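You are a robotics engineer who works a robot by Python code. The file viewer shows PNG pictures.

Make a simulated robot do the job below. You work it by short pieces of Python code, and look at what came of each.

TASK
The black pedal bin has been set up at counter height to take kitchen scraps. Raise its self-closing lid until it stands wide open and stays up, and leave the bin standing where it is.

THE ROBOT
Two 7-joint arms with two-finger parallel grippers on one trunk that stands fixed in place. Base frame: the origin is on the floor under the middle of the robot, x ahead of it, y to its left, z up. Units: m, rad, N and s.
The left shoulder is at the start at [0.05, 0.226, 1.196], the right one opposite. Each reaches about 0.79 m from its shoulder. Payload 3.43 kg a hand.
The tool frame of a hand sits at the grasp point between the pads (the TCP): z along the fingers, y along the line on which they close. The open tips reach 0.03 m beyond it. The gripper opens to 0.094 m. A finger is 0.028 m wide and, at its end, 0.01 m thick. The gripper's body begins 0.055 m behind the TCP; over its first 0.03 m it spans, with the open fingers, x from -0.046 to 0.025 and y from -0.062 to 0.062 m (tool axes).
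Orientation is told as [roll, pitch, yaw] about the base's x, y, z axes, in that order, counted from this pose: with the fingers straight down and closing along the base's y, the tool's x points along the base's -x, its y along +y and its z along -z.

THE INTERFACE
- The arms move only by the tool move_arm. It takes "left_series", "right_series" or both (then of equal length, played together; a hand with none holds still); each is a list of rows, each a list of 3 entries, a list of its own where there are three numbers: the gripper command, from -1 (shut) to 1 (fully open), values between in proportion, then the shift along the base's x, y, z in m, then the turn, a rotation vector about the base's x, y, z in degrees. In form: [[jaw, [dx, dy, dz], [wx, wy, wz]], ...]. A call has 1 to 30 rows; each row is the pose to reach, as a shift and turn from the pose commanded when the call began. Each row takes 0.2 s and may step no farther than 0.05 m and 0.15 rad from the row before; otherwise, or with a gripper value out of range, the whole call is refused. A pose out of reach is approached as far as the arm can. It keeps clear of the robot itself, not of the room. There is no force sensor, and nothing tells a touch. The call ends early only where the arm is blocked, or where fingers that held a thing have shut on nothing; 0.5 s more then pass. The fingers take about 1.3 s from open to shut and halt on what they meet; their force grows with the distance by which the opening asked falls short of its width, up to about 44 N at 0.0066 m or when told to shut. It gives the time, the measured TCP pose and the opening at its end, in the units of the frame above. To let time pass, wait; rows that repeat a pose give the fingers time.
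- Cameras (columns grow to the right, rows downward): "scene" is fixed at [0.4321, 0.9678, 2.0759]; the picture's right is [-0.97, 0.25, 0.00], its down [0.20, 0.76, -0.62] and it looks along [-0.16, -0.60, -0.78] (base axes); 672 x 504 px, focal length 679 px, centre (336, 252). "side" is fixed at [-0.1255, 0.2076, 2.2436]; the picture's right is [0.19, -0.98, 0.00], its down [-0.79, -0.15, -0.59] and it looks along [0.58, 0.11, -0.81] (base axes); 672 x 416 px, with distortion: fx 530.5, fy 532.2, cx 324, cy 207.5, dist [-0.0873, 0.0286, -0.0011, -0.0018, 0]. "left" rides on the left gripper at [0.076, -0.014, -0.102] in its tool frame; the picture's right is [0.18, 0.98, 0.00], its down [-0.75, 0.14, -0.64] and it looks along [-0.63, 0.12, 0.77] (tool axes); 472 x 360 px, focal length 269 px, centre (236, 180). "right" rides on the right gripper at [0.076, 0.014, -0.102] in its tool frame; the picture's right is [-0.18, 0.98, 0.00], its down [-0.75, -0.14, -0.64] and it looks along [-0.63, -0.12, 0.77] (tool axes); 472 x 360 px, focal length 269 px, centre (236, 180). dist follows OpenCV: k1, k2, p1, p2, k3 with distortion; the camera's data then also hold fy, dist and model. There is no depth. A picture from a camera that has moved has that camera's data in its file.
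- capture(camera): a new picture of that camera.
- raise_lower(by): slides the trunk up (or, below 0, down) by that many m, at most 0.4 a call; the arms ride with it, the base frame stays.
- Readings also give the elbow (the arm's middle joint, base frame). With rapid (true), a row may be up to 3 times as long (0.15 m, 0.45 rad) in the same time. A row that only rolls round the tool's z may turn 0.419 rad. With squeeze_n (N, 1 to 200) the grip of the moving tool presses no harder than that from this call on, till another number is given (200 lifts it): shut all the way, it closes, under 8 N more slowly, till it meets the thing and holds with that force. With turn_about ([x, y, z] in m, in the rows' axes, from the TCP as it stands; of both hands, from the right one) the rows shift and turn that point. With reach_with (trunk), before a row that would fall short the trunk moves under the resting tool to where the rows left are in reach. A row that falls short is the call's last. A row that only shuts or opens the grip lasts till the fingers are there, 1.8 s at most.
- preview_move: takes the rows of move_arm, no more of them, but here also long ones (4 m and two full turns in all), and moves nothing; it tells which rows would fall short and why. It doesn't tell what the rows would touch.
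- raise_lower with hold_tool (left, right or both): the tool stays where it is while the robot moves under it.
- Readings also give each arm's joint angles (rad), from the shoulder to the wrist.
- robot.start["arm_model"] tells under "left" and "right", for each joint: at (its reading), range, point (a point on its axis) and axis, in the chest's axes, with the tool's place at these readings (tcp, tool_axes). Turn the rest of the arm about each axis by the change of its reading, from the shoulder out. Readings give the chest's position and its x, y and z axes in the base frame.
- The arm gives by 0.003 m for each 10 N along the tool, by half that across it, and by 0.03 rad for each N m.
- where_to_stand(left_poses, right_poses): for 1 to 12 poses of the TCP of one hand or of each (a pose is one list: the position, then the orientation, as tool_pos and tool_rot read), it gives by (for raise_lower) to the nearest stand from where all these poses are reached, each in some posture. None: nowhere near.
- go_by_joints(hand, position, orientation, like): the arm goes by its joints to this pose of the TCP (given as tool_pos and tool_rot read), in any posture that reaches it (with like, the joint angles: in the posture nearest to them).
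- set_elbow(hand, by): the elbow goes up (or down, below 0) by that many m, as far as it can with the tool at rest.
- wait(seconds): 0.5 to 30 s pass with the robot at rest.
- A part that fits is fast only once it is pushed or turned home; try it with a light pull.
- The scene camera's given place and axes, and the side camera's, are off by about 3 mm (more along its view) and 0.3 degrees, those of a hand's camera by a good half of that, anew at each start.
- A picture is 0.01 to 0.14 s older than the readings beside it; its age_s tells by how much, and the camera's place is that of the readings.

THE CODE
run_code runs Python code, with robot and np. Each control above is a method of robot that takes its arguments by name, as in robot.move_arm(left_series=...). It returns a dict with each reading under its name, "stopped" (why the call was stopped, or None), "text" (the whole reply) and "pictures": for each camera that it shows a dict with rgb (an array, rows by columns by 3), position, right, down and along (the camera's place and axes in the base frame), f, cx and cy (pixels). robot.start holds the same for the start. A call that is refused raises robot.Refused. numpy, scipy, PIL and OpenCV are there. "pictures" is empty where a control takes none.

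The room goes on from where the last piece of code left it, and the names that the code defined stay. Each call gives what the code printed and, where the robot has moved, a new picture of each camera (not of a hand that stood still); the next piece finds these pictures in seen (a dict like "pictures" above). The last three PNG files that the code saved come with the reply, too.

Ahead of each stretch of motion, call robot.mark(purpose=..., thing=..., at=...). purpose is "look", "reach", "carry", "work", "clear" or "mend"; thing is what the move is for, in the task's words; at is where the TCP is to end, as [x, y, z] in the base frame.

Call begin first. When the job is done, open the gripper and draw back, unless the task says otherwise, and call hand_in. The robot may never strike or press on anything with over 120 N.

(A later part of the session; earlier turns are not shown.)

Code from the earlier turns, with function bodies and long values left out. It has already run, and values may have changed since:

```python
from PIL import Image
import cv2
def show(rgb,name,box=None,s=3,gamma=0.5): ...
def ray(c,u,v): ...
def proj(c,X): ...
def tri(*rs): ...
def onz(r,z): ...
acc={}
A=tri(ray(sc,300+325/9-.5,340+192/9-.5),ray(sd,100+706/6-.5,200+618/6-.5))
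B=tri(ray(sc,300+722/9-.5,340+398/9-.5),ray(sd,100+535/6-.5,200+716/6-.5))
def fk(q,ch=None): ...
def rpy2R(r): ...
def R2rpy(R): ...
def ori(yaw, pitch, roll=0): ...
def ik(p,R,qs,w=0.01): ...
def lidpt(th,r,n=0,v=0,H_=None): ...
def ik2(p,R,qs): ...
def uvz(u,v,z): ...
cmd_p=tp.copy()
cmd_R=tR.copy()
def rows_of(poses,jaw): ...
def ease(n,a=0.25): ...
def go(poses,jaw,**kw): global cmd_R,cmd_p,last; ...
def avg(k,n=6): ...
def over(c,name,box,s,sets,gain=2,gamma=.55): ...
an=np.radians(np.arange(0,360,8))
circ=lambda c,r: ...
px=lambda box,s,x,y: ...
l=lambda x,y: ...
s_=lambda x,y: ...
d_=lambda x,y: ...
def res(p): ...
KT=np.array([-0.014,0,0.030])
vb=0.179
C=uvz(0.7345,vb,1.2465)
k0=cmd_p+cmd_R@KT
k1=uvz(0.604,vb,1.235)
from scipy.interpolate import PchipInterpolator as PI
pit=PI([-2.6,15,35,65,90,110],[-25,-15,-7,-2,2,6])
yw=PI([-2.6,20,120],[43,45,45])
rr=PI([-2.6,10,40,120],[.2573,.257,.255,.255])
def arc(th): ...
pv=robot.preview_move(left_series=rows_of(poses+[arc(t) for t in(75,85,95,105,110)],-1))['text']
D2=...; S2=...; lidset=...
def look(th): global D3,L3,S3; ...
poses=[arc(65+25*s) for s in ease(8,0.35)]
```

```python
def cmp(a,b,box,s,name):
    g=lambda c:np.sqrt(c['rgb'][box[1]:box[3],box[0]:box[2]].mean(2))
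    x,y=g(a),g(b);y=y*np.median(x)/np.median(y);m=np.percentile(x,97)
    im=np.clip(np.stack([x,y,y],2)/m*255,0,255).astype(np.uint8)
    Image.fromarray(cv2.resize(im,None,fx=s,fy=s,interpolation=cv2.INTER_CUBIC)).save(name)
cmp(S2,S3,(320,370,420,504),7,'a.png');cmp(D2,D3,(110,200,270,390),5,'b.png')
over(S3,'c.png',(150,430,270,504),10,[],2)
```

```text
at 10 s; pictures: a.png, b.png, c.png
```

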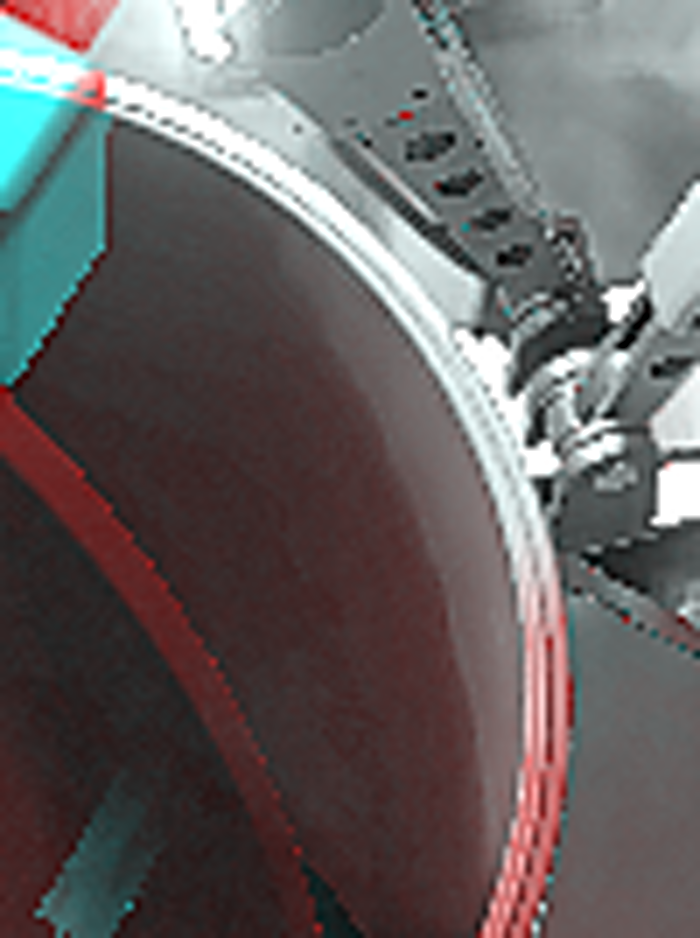

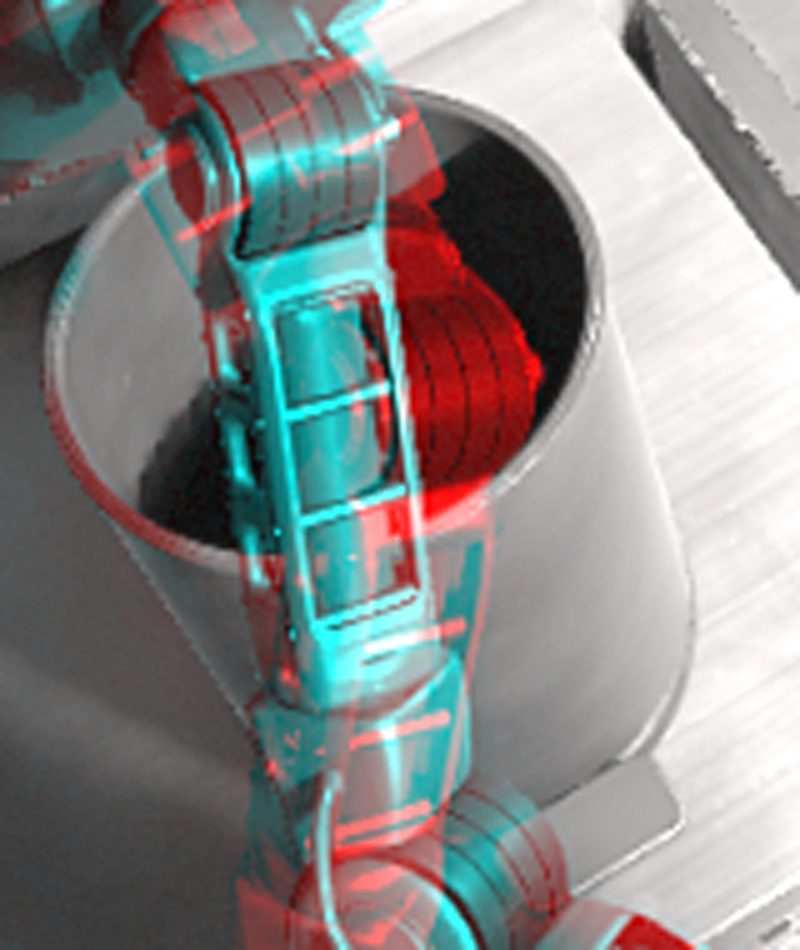

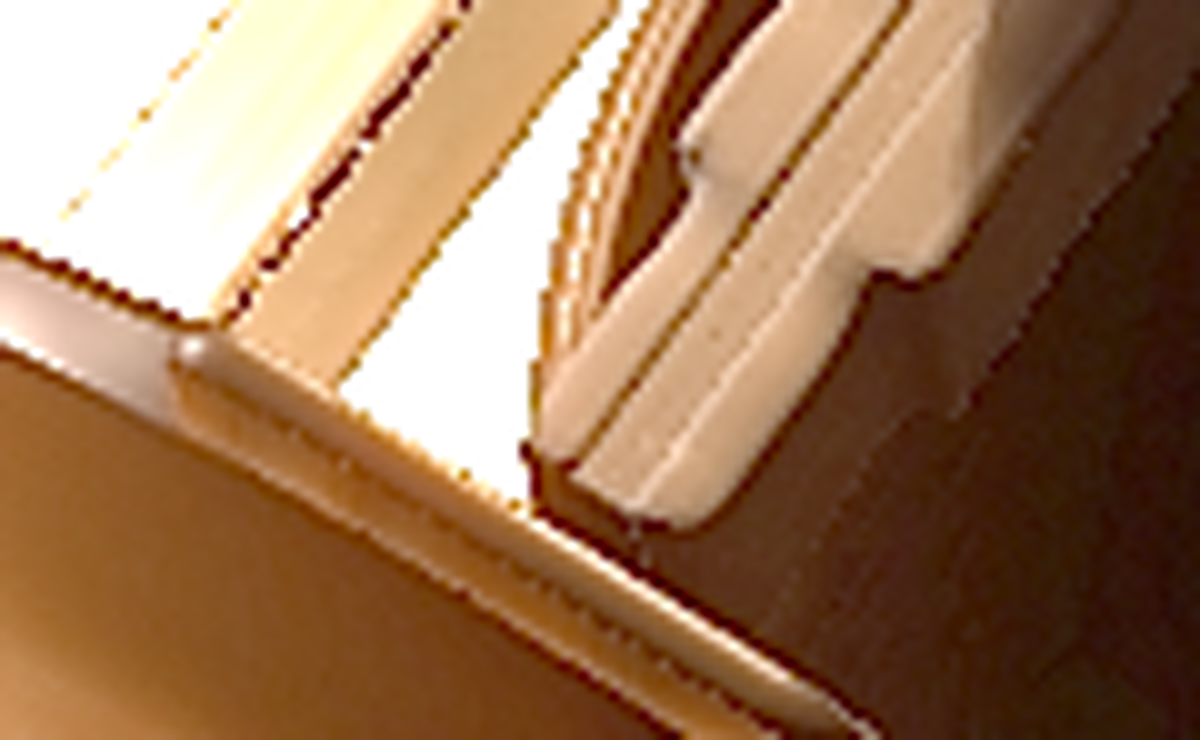

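```python
def look(th):
    global L3,S3,D3
    L3,S3,D3=avg('left'),avg('scene'),avg('side')
    over(L3,'a.png',(0,0,472,300),3,lidset(th)[:3],2)
    over(D3,'b.png',(50,90,290,390),4,lidset(th),3)
    cmp(S2,S3,(90,370,420,504),4,'c.png')
poses=[arc(90+6*s) for s in ease(4,0.4)]
robot.mark(purpose='work',thing='lid of the pedal bin',at=poses[-1][0].tolist())
go(poses,-1);look(96)
```

```text
time: 10.9
left_tool_pos: [0.4783, 0.7329, 1.4846]
left_tool_rot: [3.083, -1.521, -2.296]
left_finger_gap: 0.0
left_joint angles: [2.107, 1.19, -1.199, 0.942, -2.543, 0.831, -2.779]
left_elbow: [0.1554, 0.5002, 1.2682]
right_tool_pos: [0.4815, -0.2265, 1.1344]
right_tool_rot: [0.002, 0.001, 0.001]
right_finger_gap: 0.094
right_joint angles: [1.756, 0.764, -1.422, 1.569, -1.433, 1.845, -2.307]
right_elbow: [0.2775, -0.4208, 1.2432]
left joints allow a turn about the tool's z of: [0.349, -6.109]
trunk travel left (down, up): [-0.223, 0.043]
chest position: [-0.0006, -0.0019, 1.1967]
chest axes: [[1.0, 0.0, 0.0007], [0.0, 1.0, 0.0007], [-0.0007, -0.0007, 1.0]]
asked [0.4805 0.7336 1.4845] [ 3.142 -1.516 -2.356]
at 11 s; pictures: scene, left, side, a.png, b.png, c.png
```

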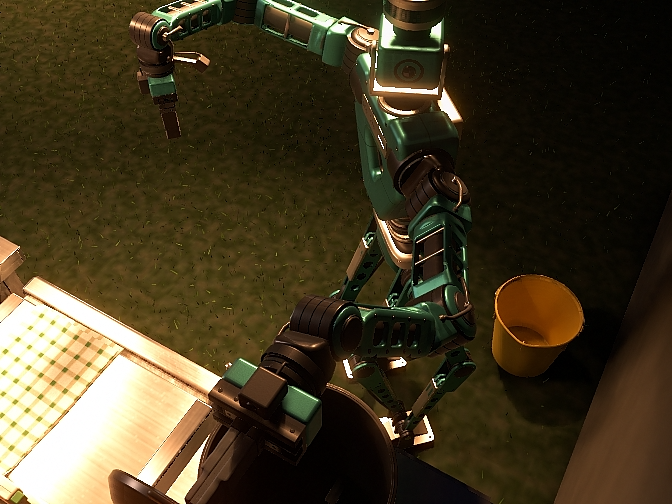

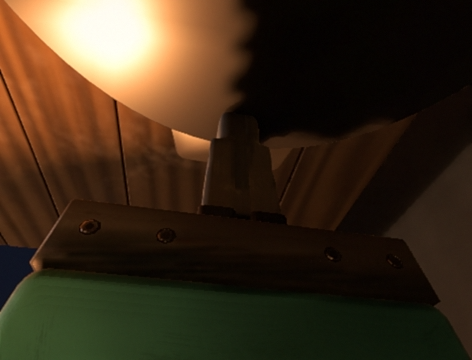

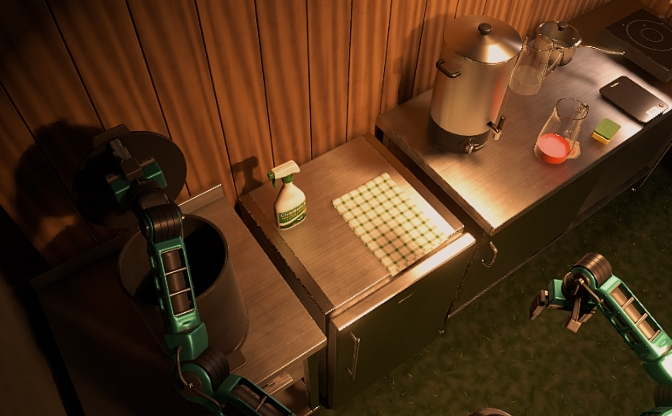

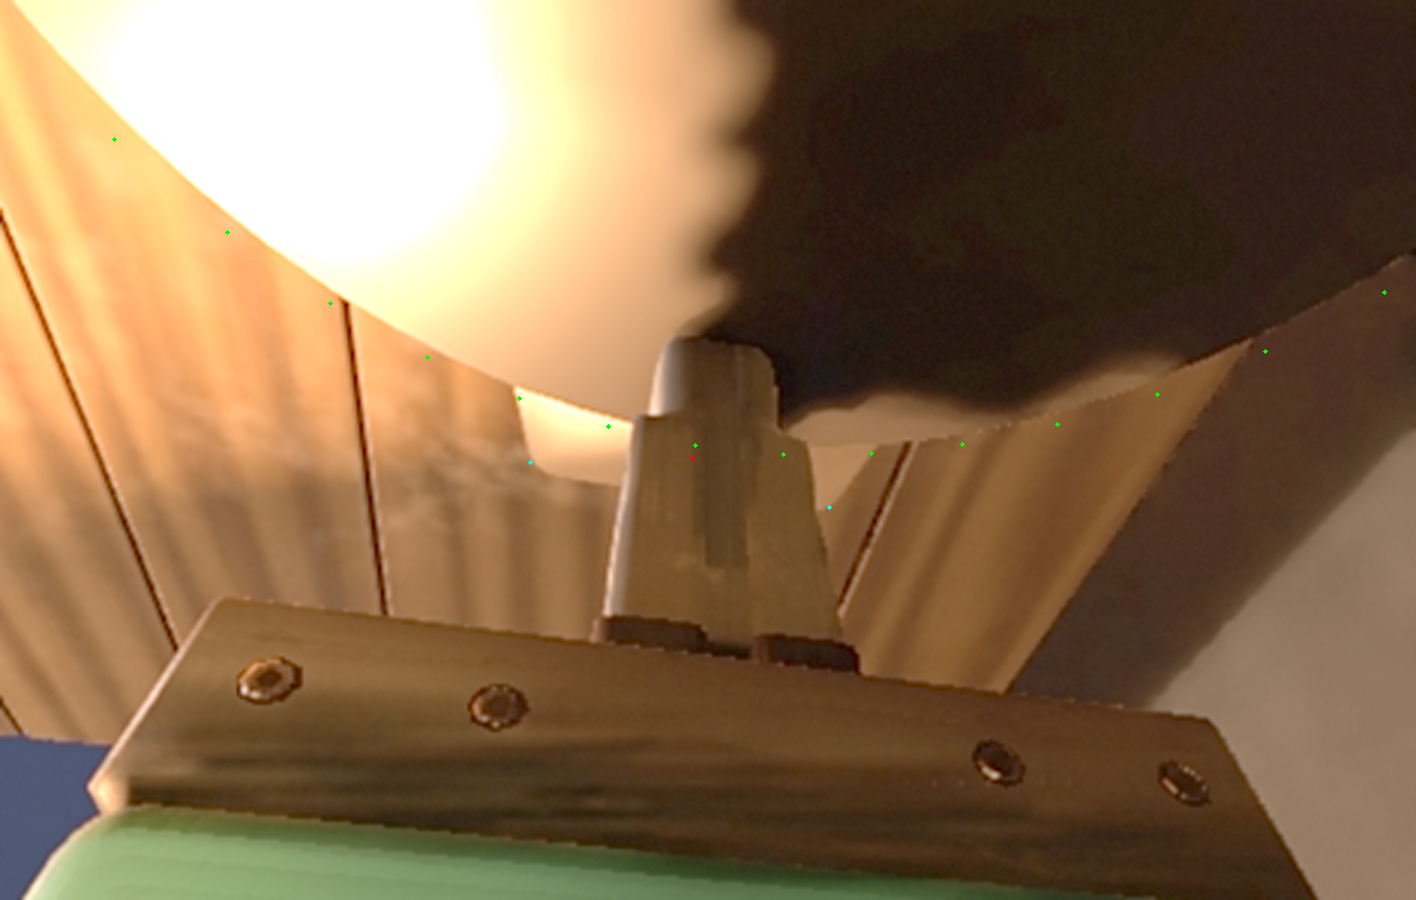

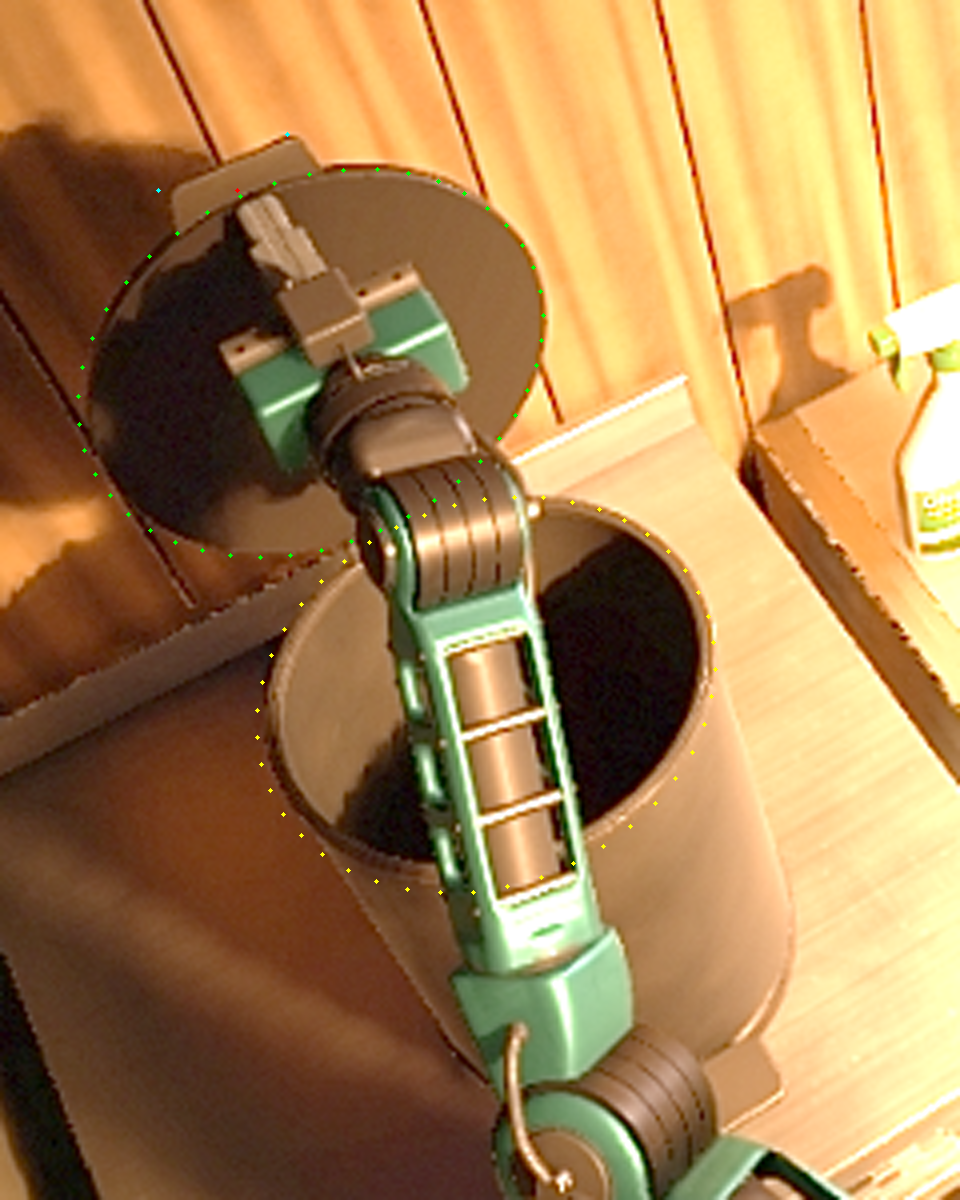

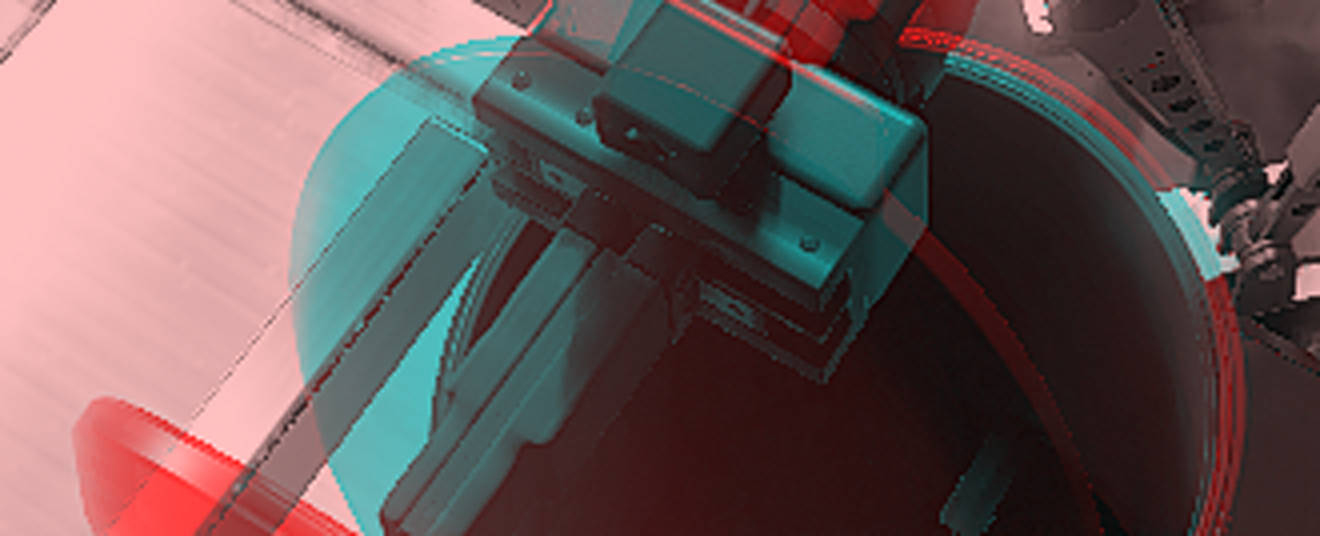

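```python
poses=[arc(96-10*s) for s in ease(8,0.3)]
robot.mark(purpose='clear',thing='lid of the pedal bin',at=poses[-1][0].tolist())
go(poses,-1)
Sa,La=avg('scene'),avg('left')
robot.wait(seconds=2)
look(92)
cmp(La,L3,(0,0,472,250),2,'a.png')
```

```text
time: 13.0
left_tool_pos: [0.4494, 0.7012, 1.4859]
left_tool_rot: [3.098, -1.545, -2.309]
left_finger_gap: 0.0
left_joint angles: [2.114, 1.29, -1.187, 1.192, -2.555, 1.004, -2.71]
left_elbow: [0.1325, 0.514, 1.2534]
right_tool_pos: [0.4842, -0.2251, 1.1347]
right_tool_rot: [0.0, 0.001, 0.001]
right_finger_gap: 0.094
right_joint angles: [1.756, 0.764, -1.422, 1.569, -1.433, 1.845, -2.307]
right_elbow: [0.2775, -0.4208, 1.2432]
left joints allow a turn about the tool's z of: [0.349, -5.934]
trunk travel left (down, up): [-0.223, 0.043]
chest position: [0.0005, 0.0003, 1.1955]
chest axes: [[1.0, 0.0, 0.0], [0.0, 1.0, 0.0], [0.0, 0.0, 1.0]]
asked [0.4487 0.7018 1.4862] [ 3.142 -1.548 -2.356]
at 15 s; pictures: scene, left, side, b.png, c.png, a.png
```

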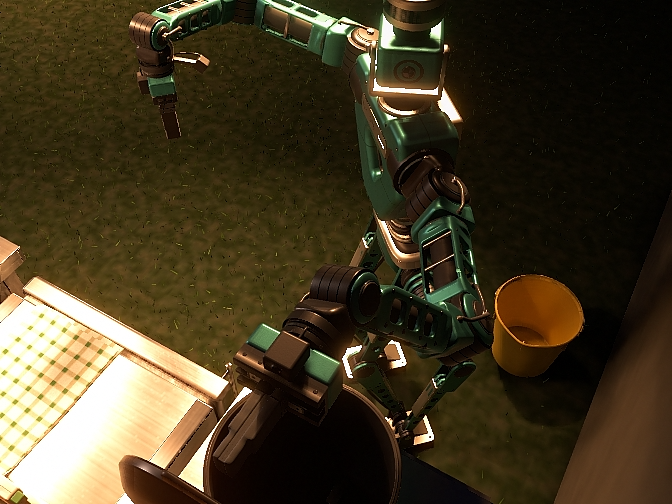

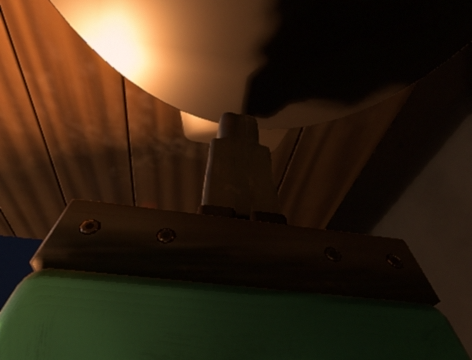

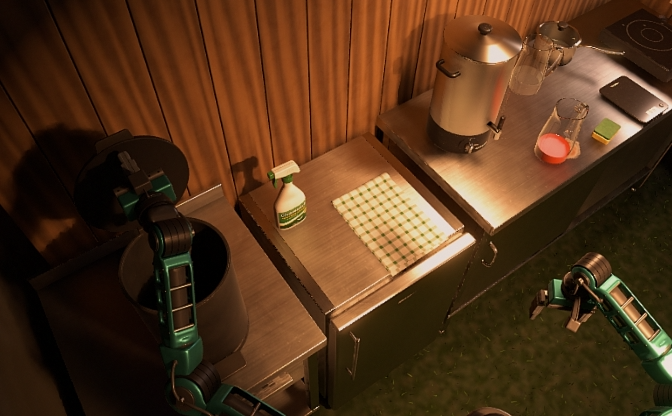

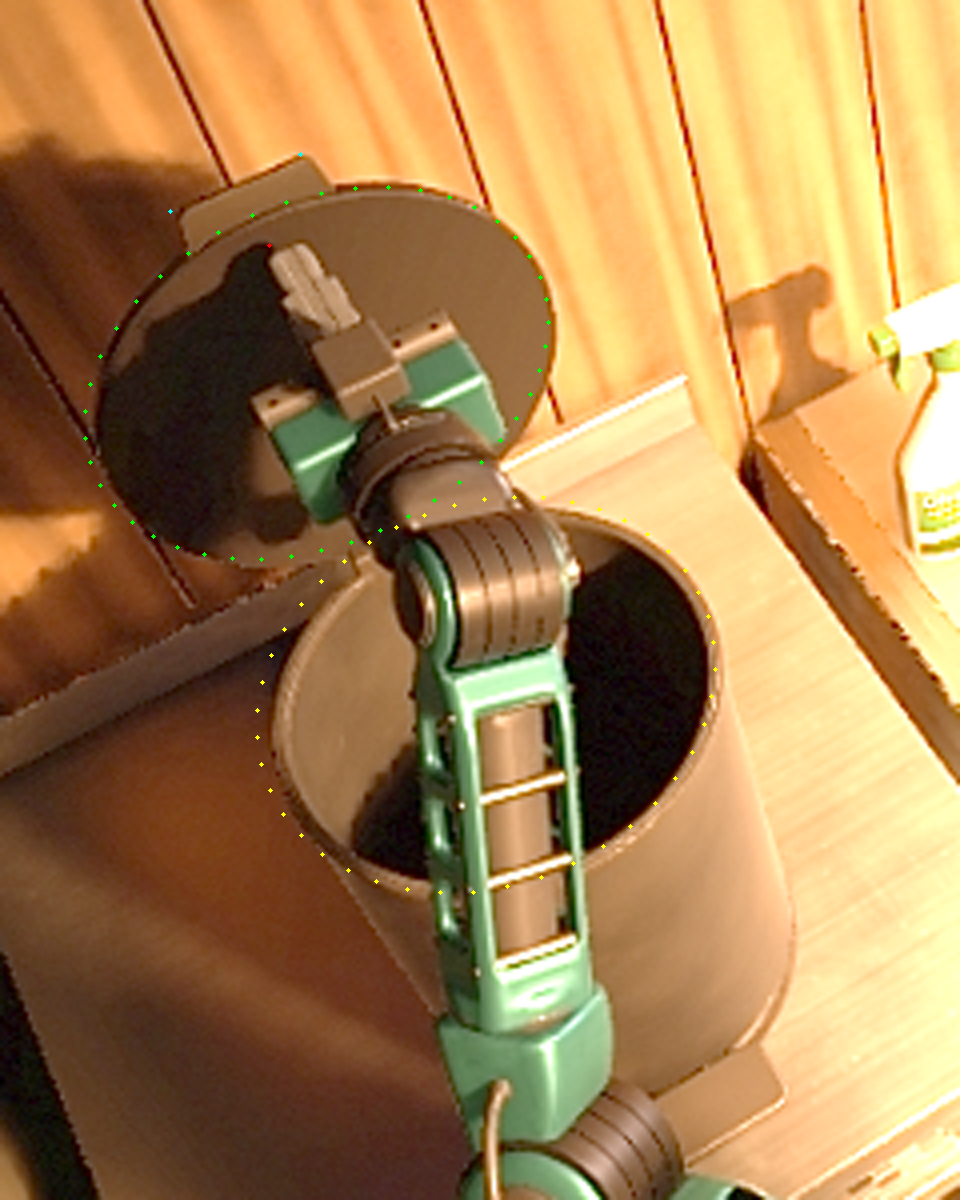

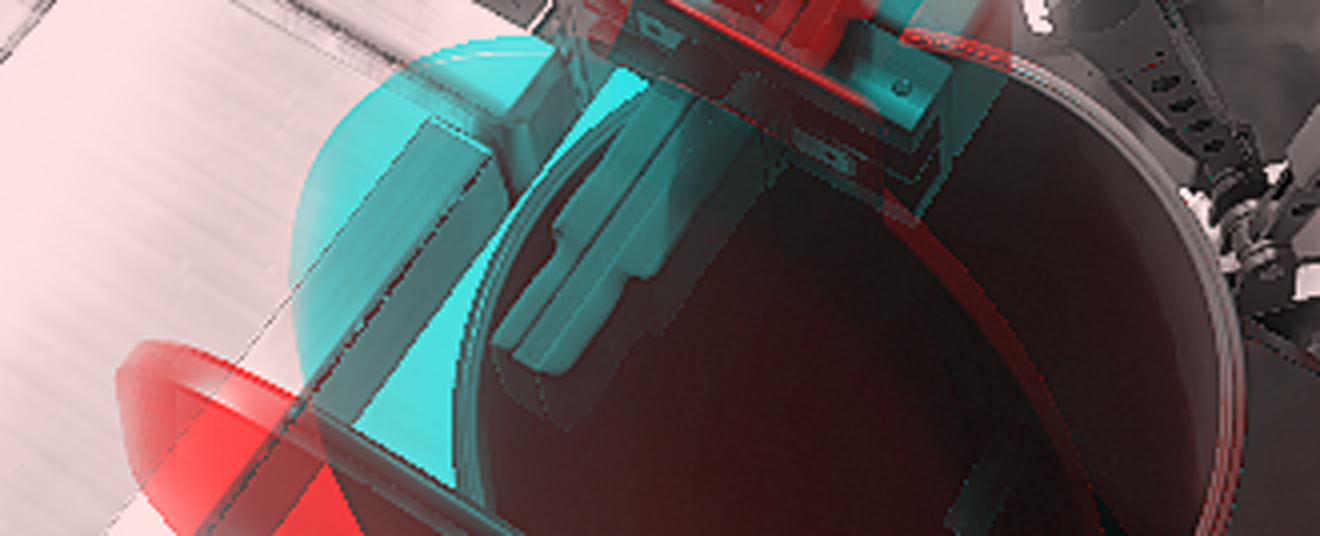

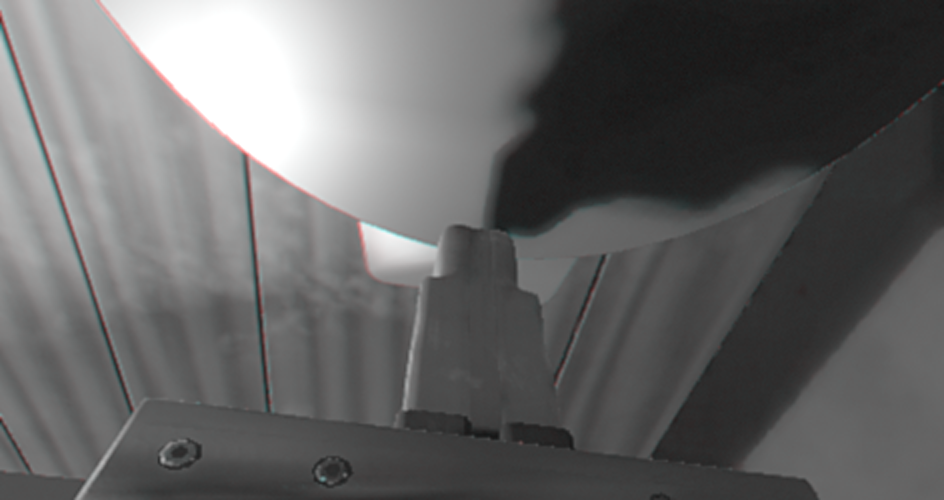

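```python
Sb,Db=S3,D3
pe=uvz(0.565,vb-0.03,1.44);ps=cmd_p.copy();pp0=float(pit(86))
poses=[(ps+(pe-ps)*s,ori(45-8*s,pp0+(-15-pp0)*s)) for s in ease(9,0.3)]
pv=robot.preview_move(left_series=rows_of(poses,1))['text'];print(pv)
if pv.startswith('every'):
    robot.mark(purpose='clear',thing='lid of the pedal bin',at=pe.tolist())
    go(poses,1)
    robot.wait(seconds=3)
    look(92)
    cmp(Db,D3,(50,100,290,390),4,'a.png')
    cmp({'rgb':acc['side']},D3,(50,100,480,400),2,'c.png')
```

```text
every row is in reach
time: 17.0
left_tool_pos: [0.2952, 0.5036, 1.4384]
left_tool_rot: [0.002, -1.312, 0.643]
left_finger_gap: 0.094
left_joint angles: [2.246, 1.475, -0.967, 2.028, -2.164, 1.915, -2.529]
left_elbow: [0.0799, 0.5262, 1.2331]
right_tool_pos: [0.4841, -0.2251, 1.1347]
right_tool_rot: [0.0, 0.001, 0.001]
right_finger_gap: 0.094
right_joint angles: [1.756, 0.763, -1.422, 1.567, -1.433, 1.845, -2.307]
right_elbow: [0.2775, -0.4208, 1.2432]
left joints allow a turn about the tool's z of: [0.349, -5.585]
trunk travel left (down, up): [-0.223, 0.043]
chest position: [0.0005, 0.0003, 1.1955]
chest axes: [[1.0, 0.0, 0.0], [0.0, 1.0, 0.0], [0.0, 0.0, 1.0]]
asked [0.2942 0.5049 1.44  ] [ 0.    -1.309  0.646]
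at 20 s; pictures: scene, left, side, b.png, a.png, c.png
```

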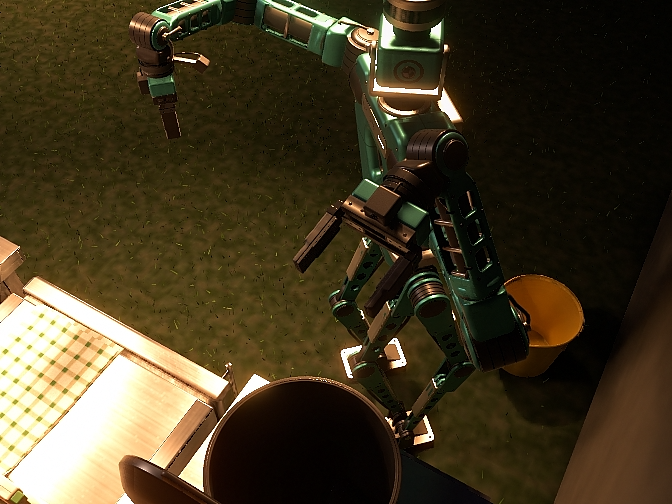

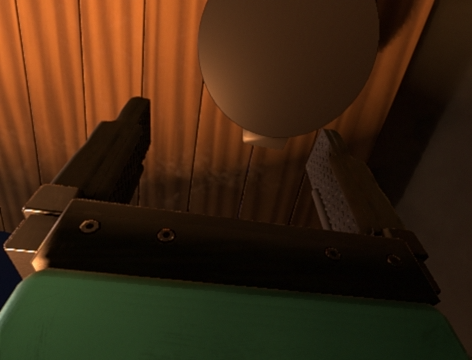

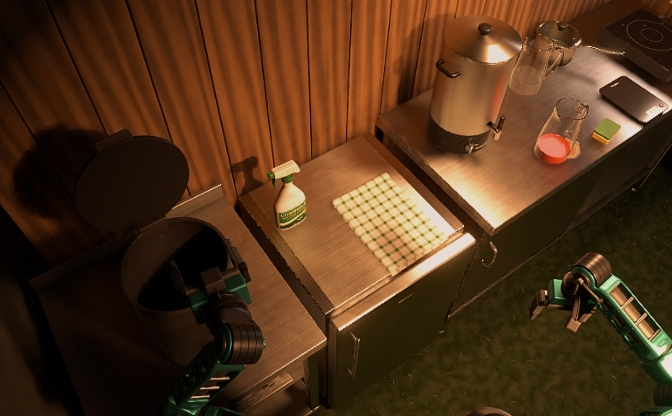

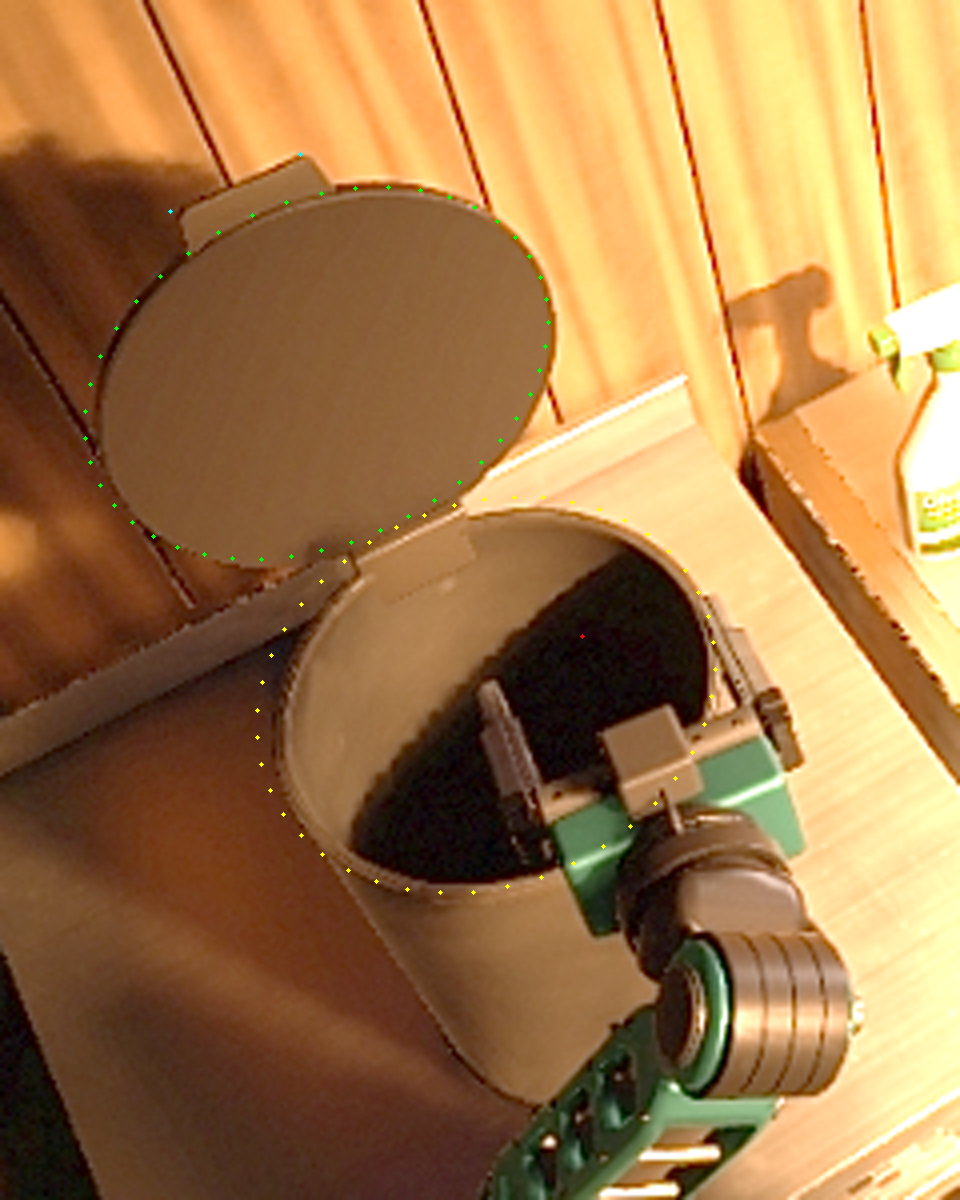

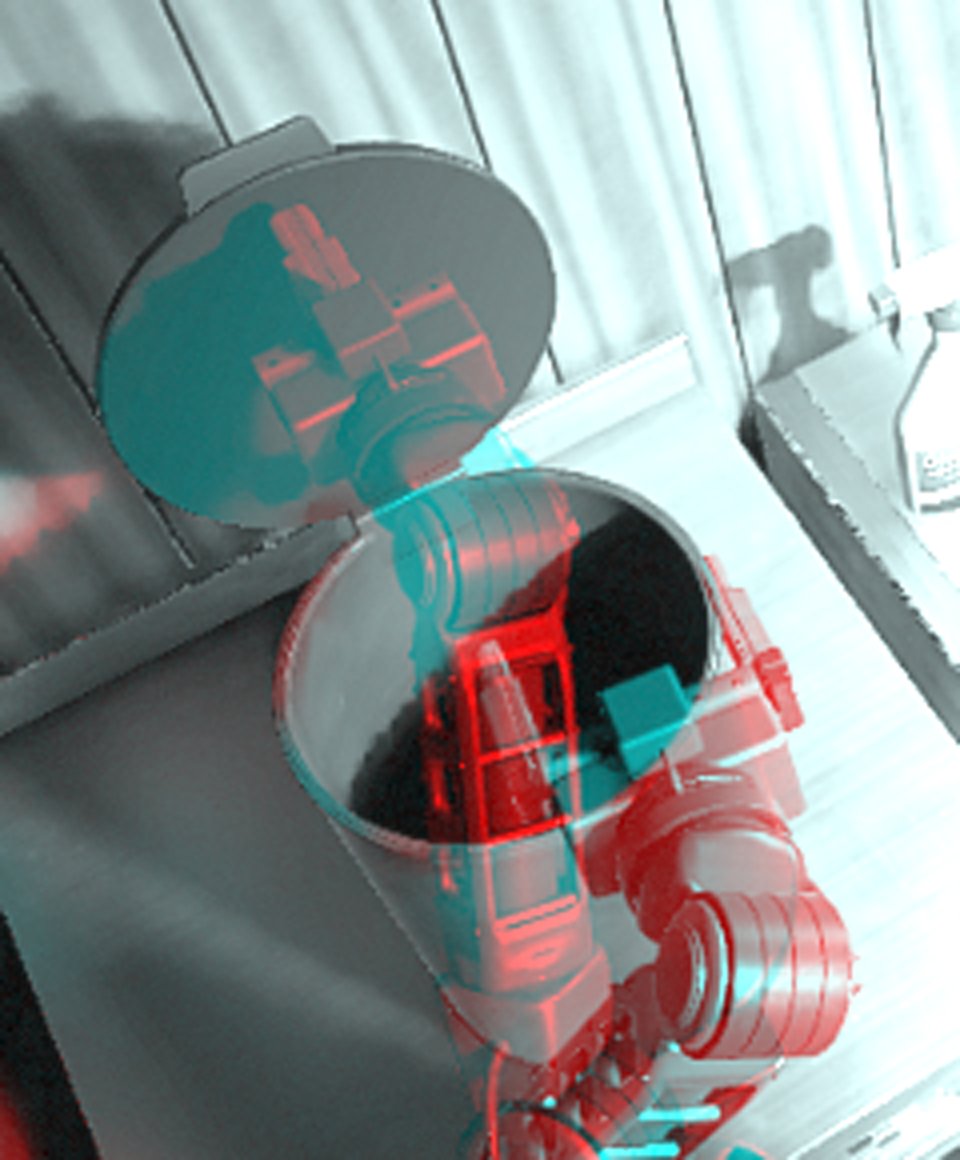

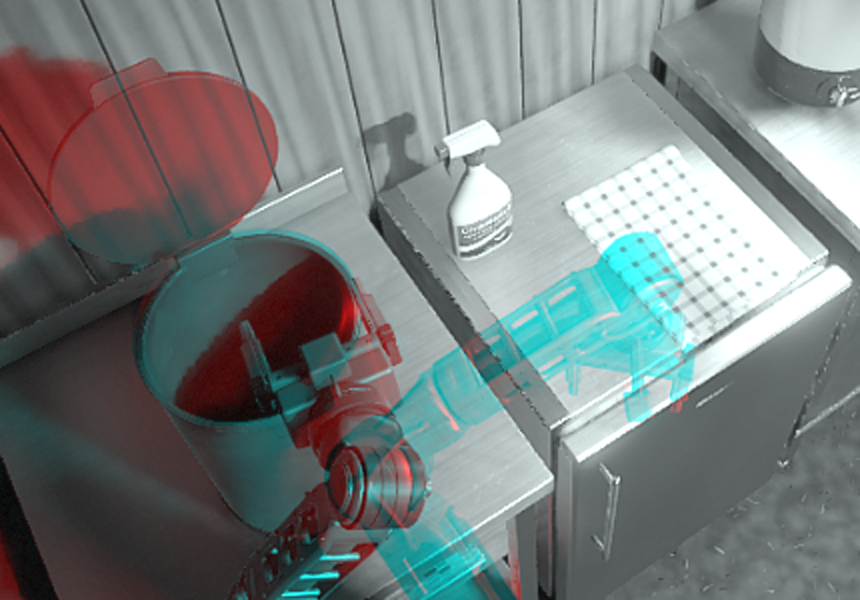

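Request:
hand_in()

```text
Handed in.
```

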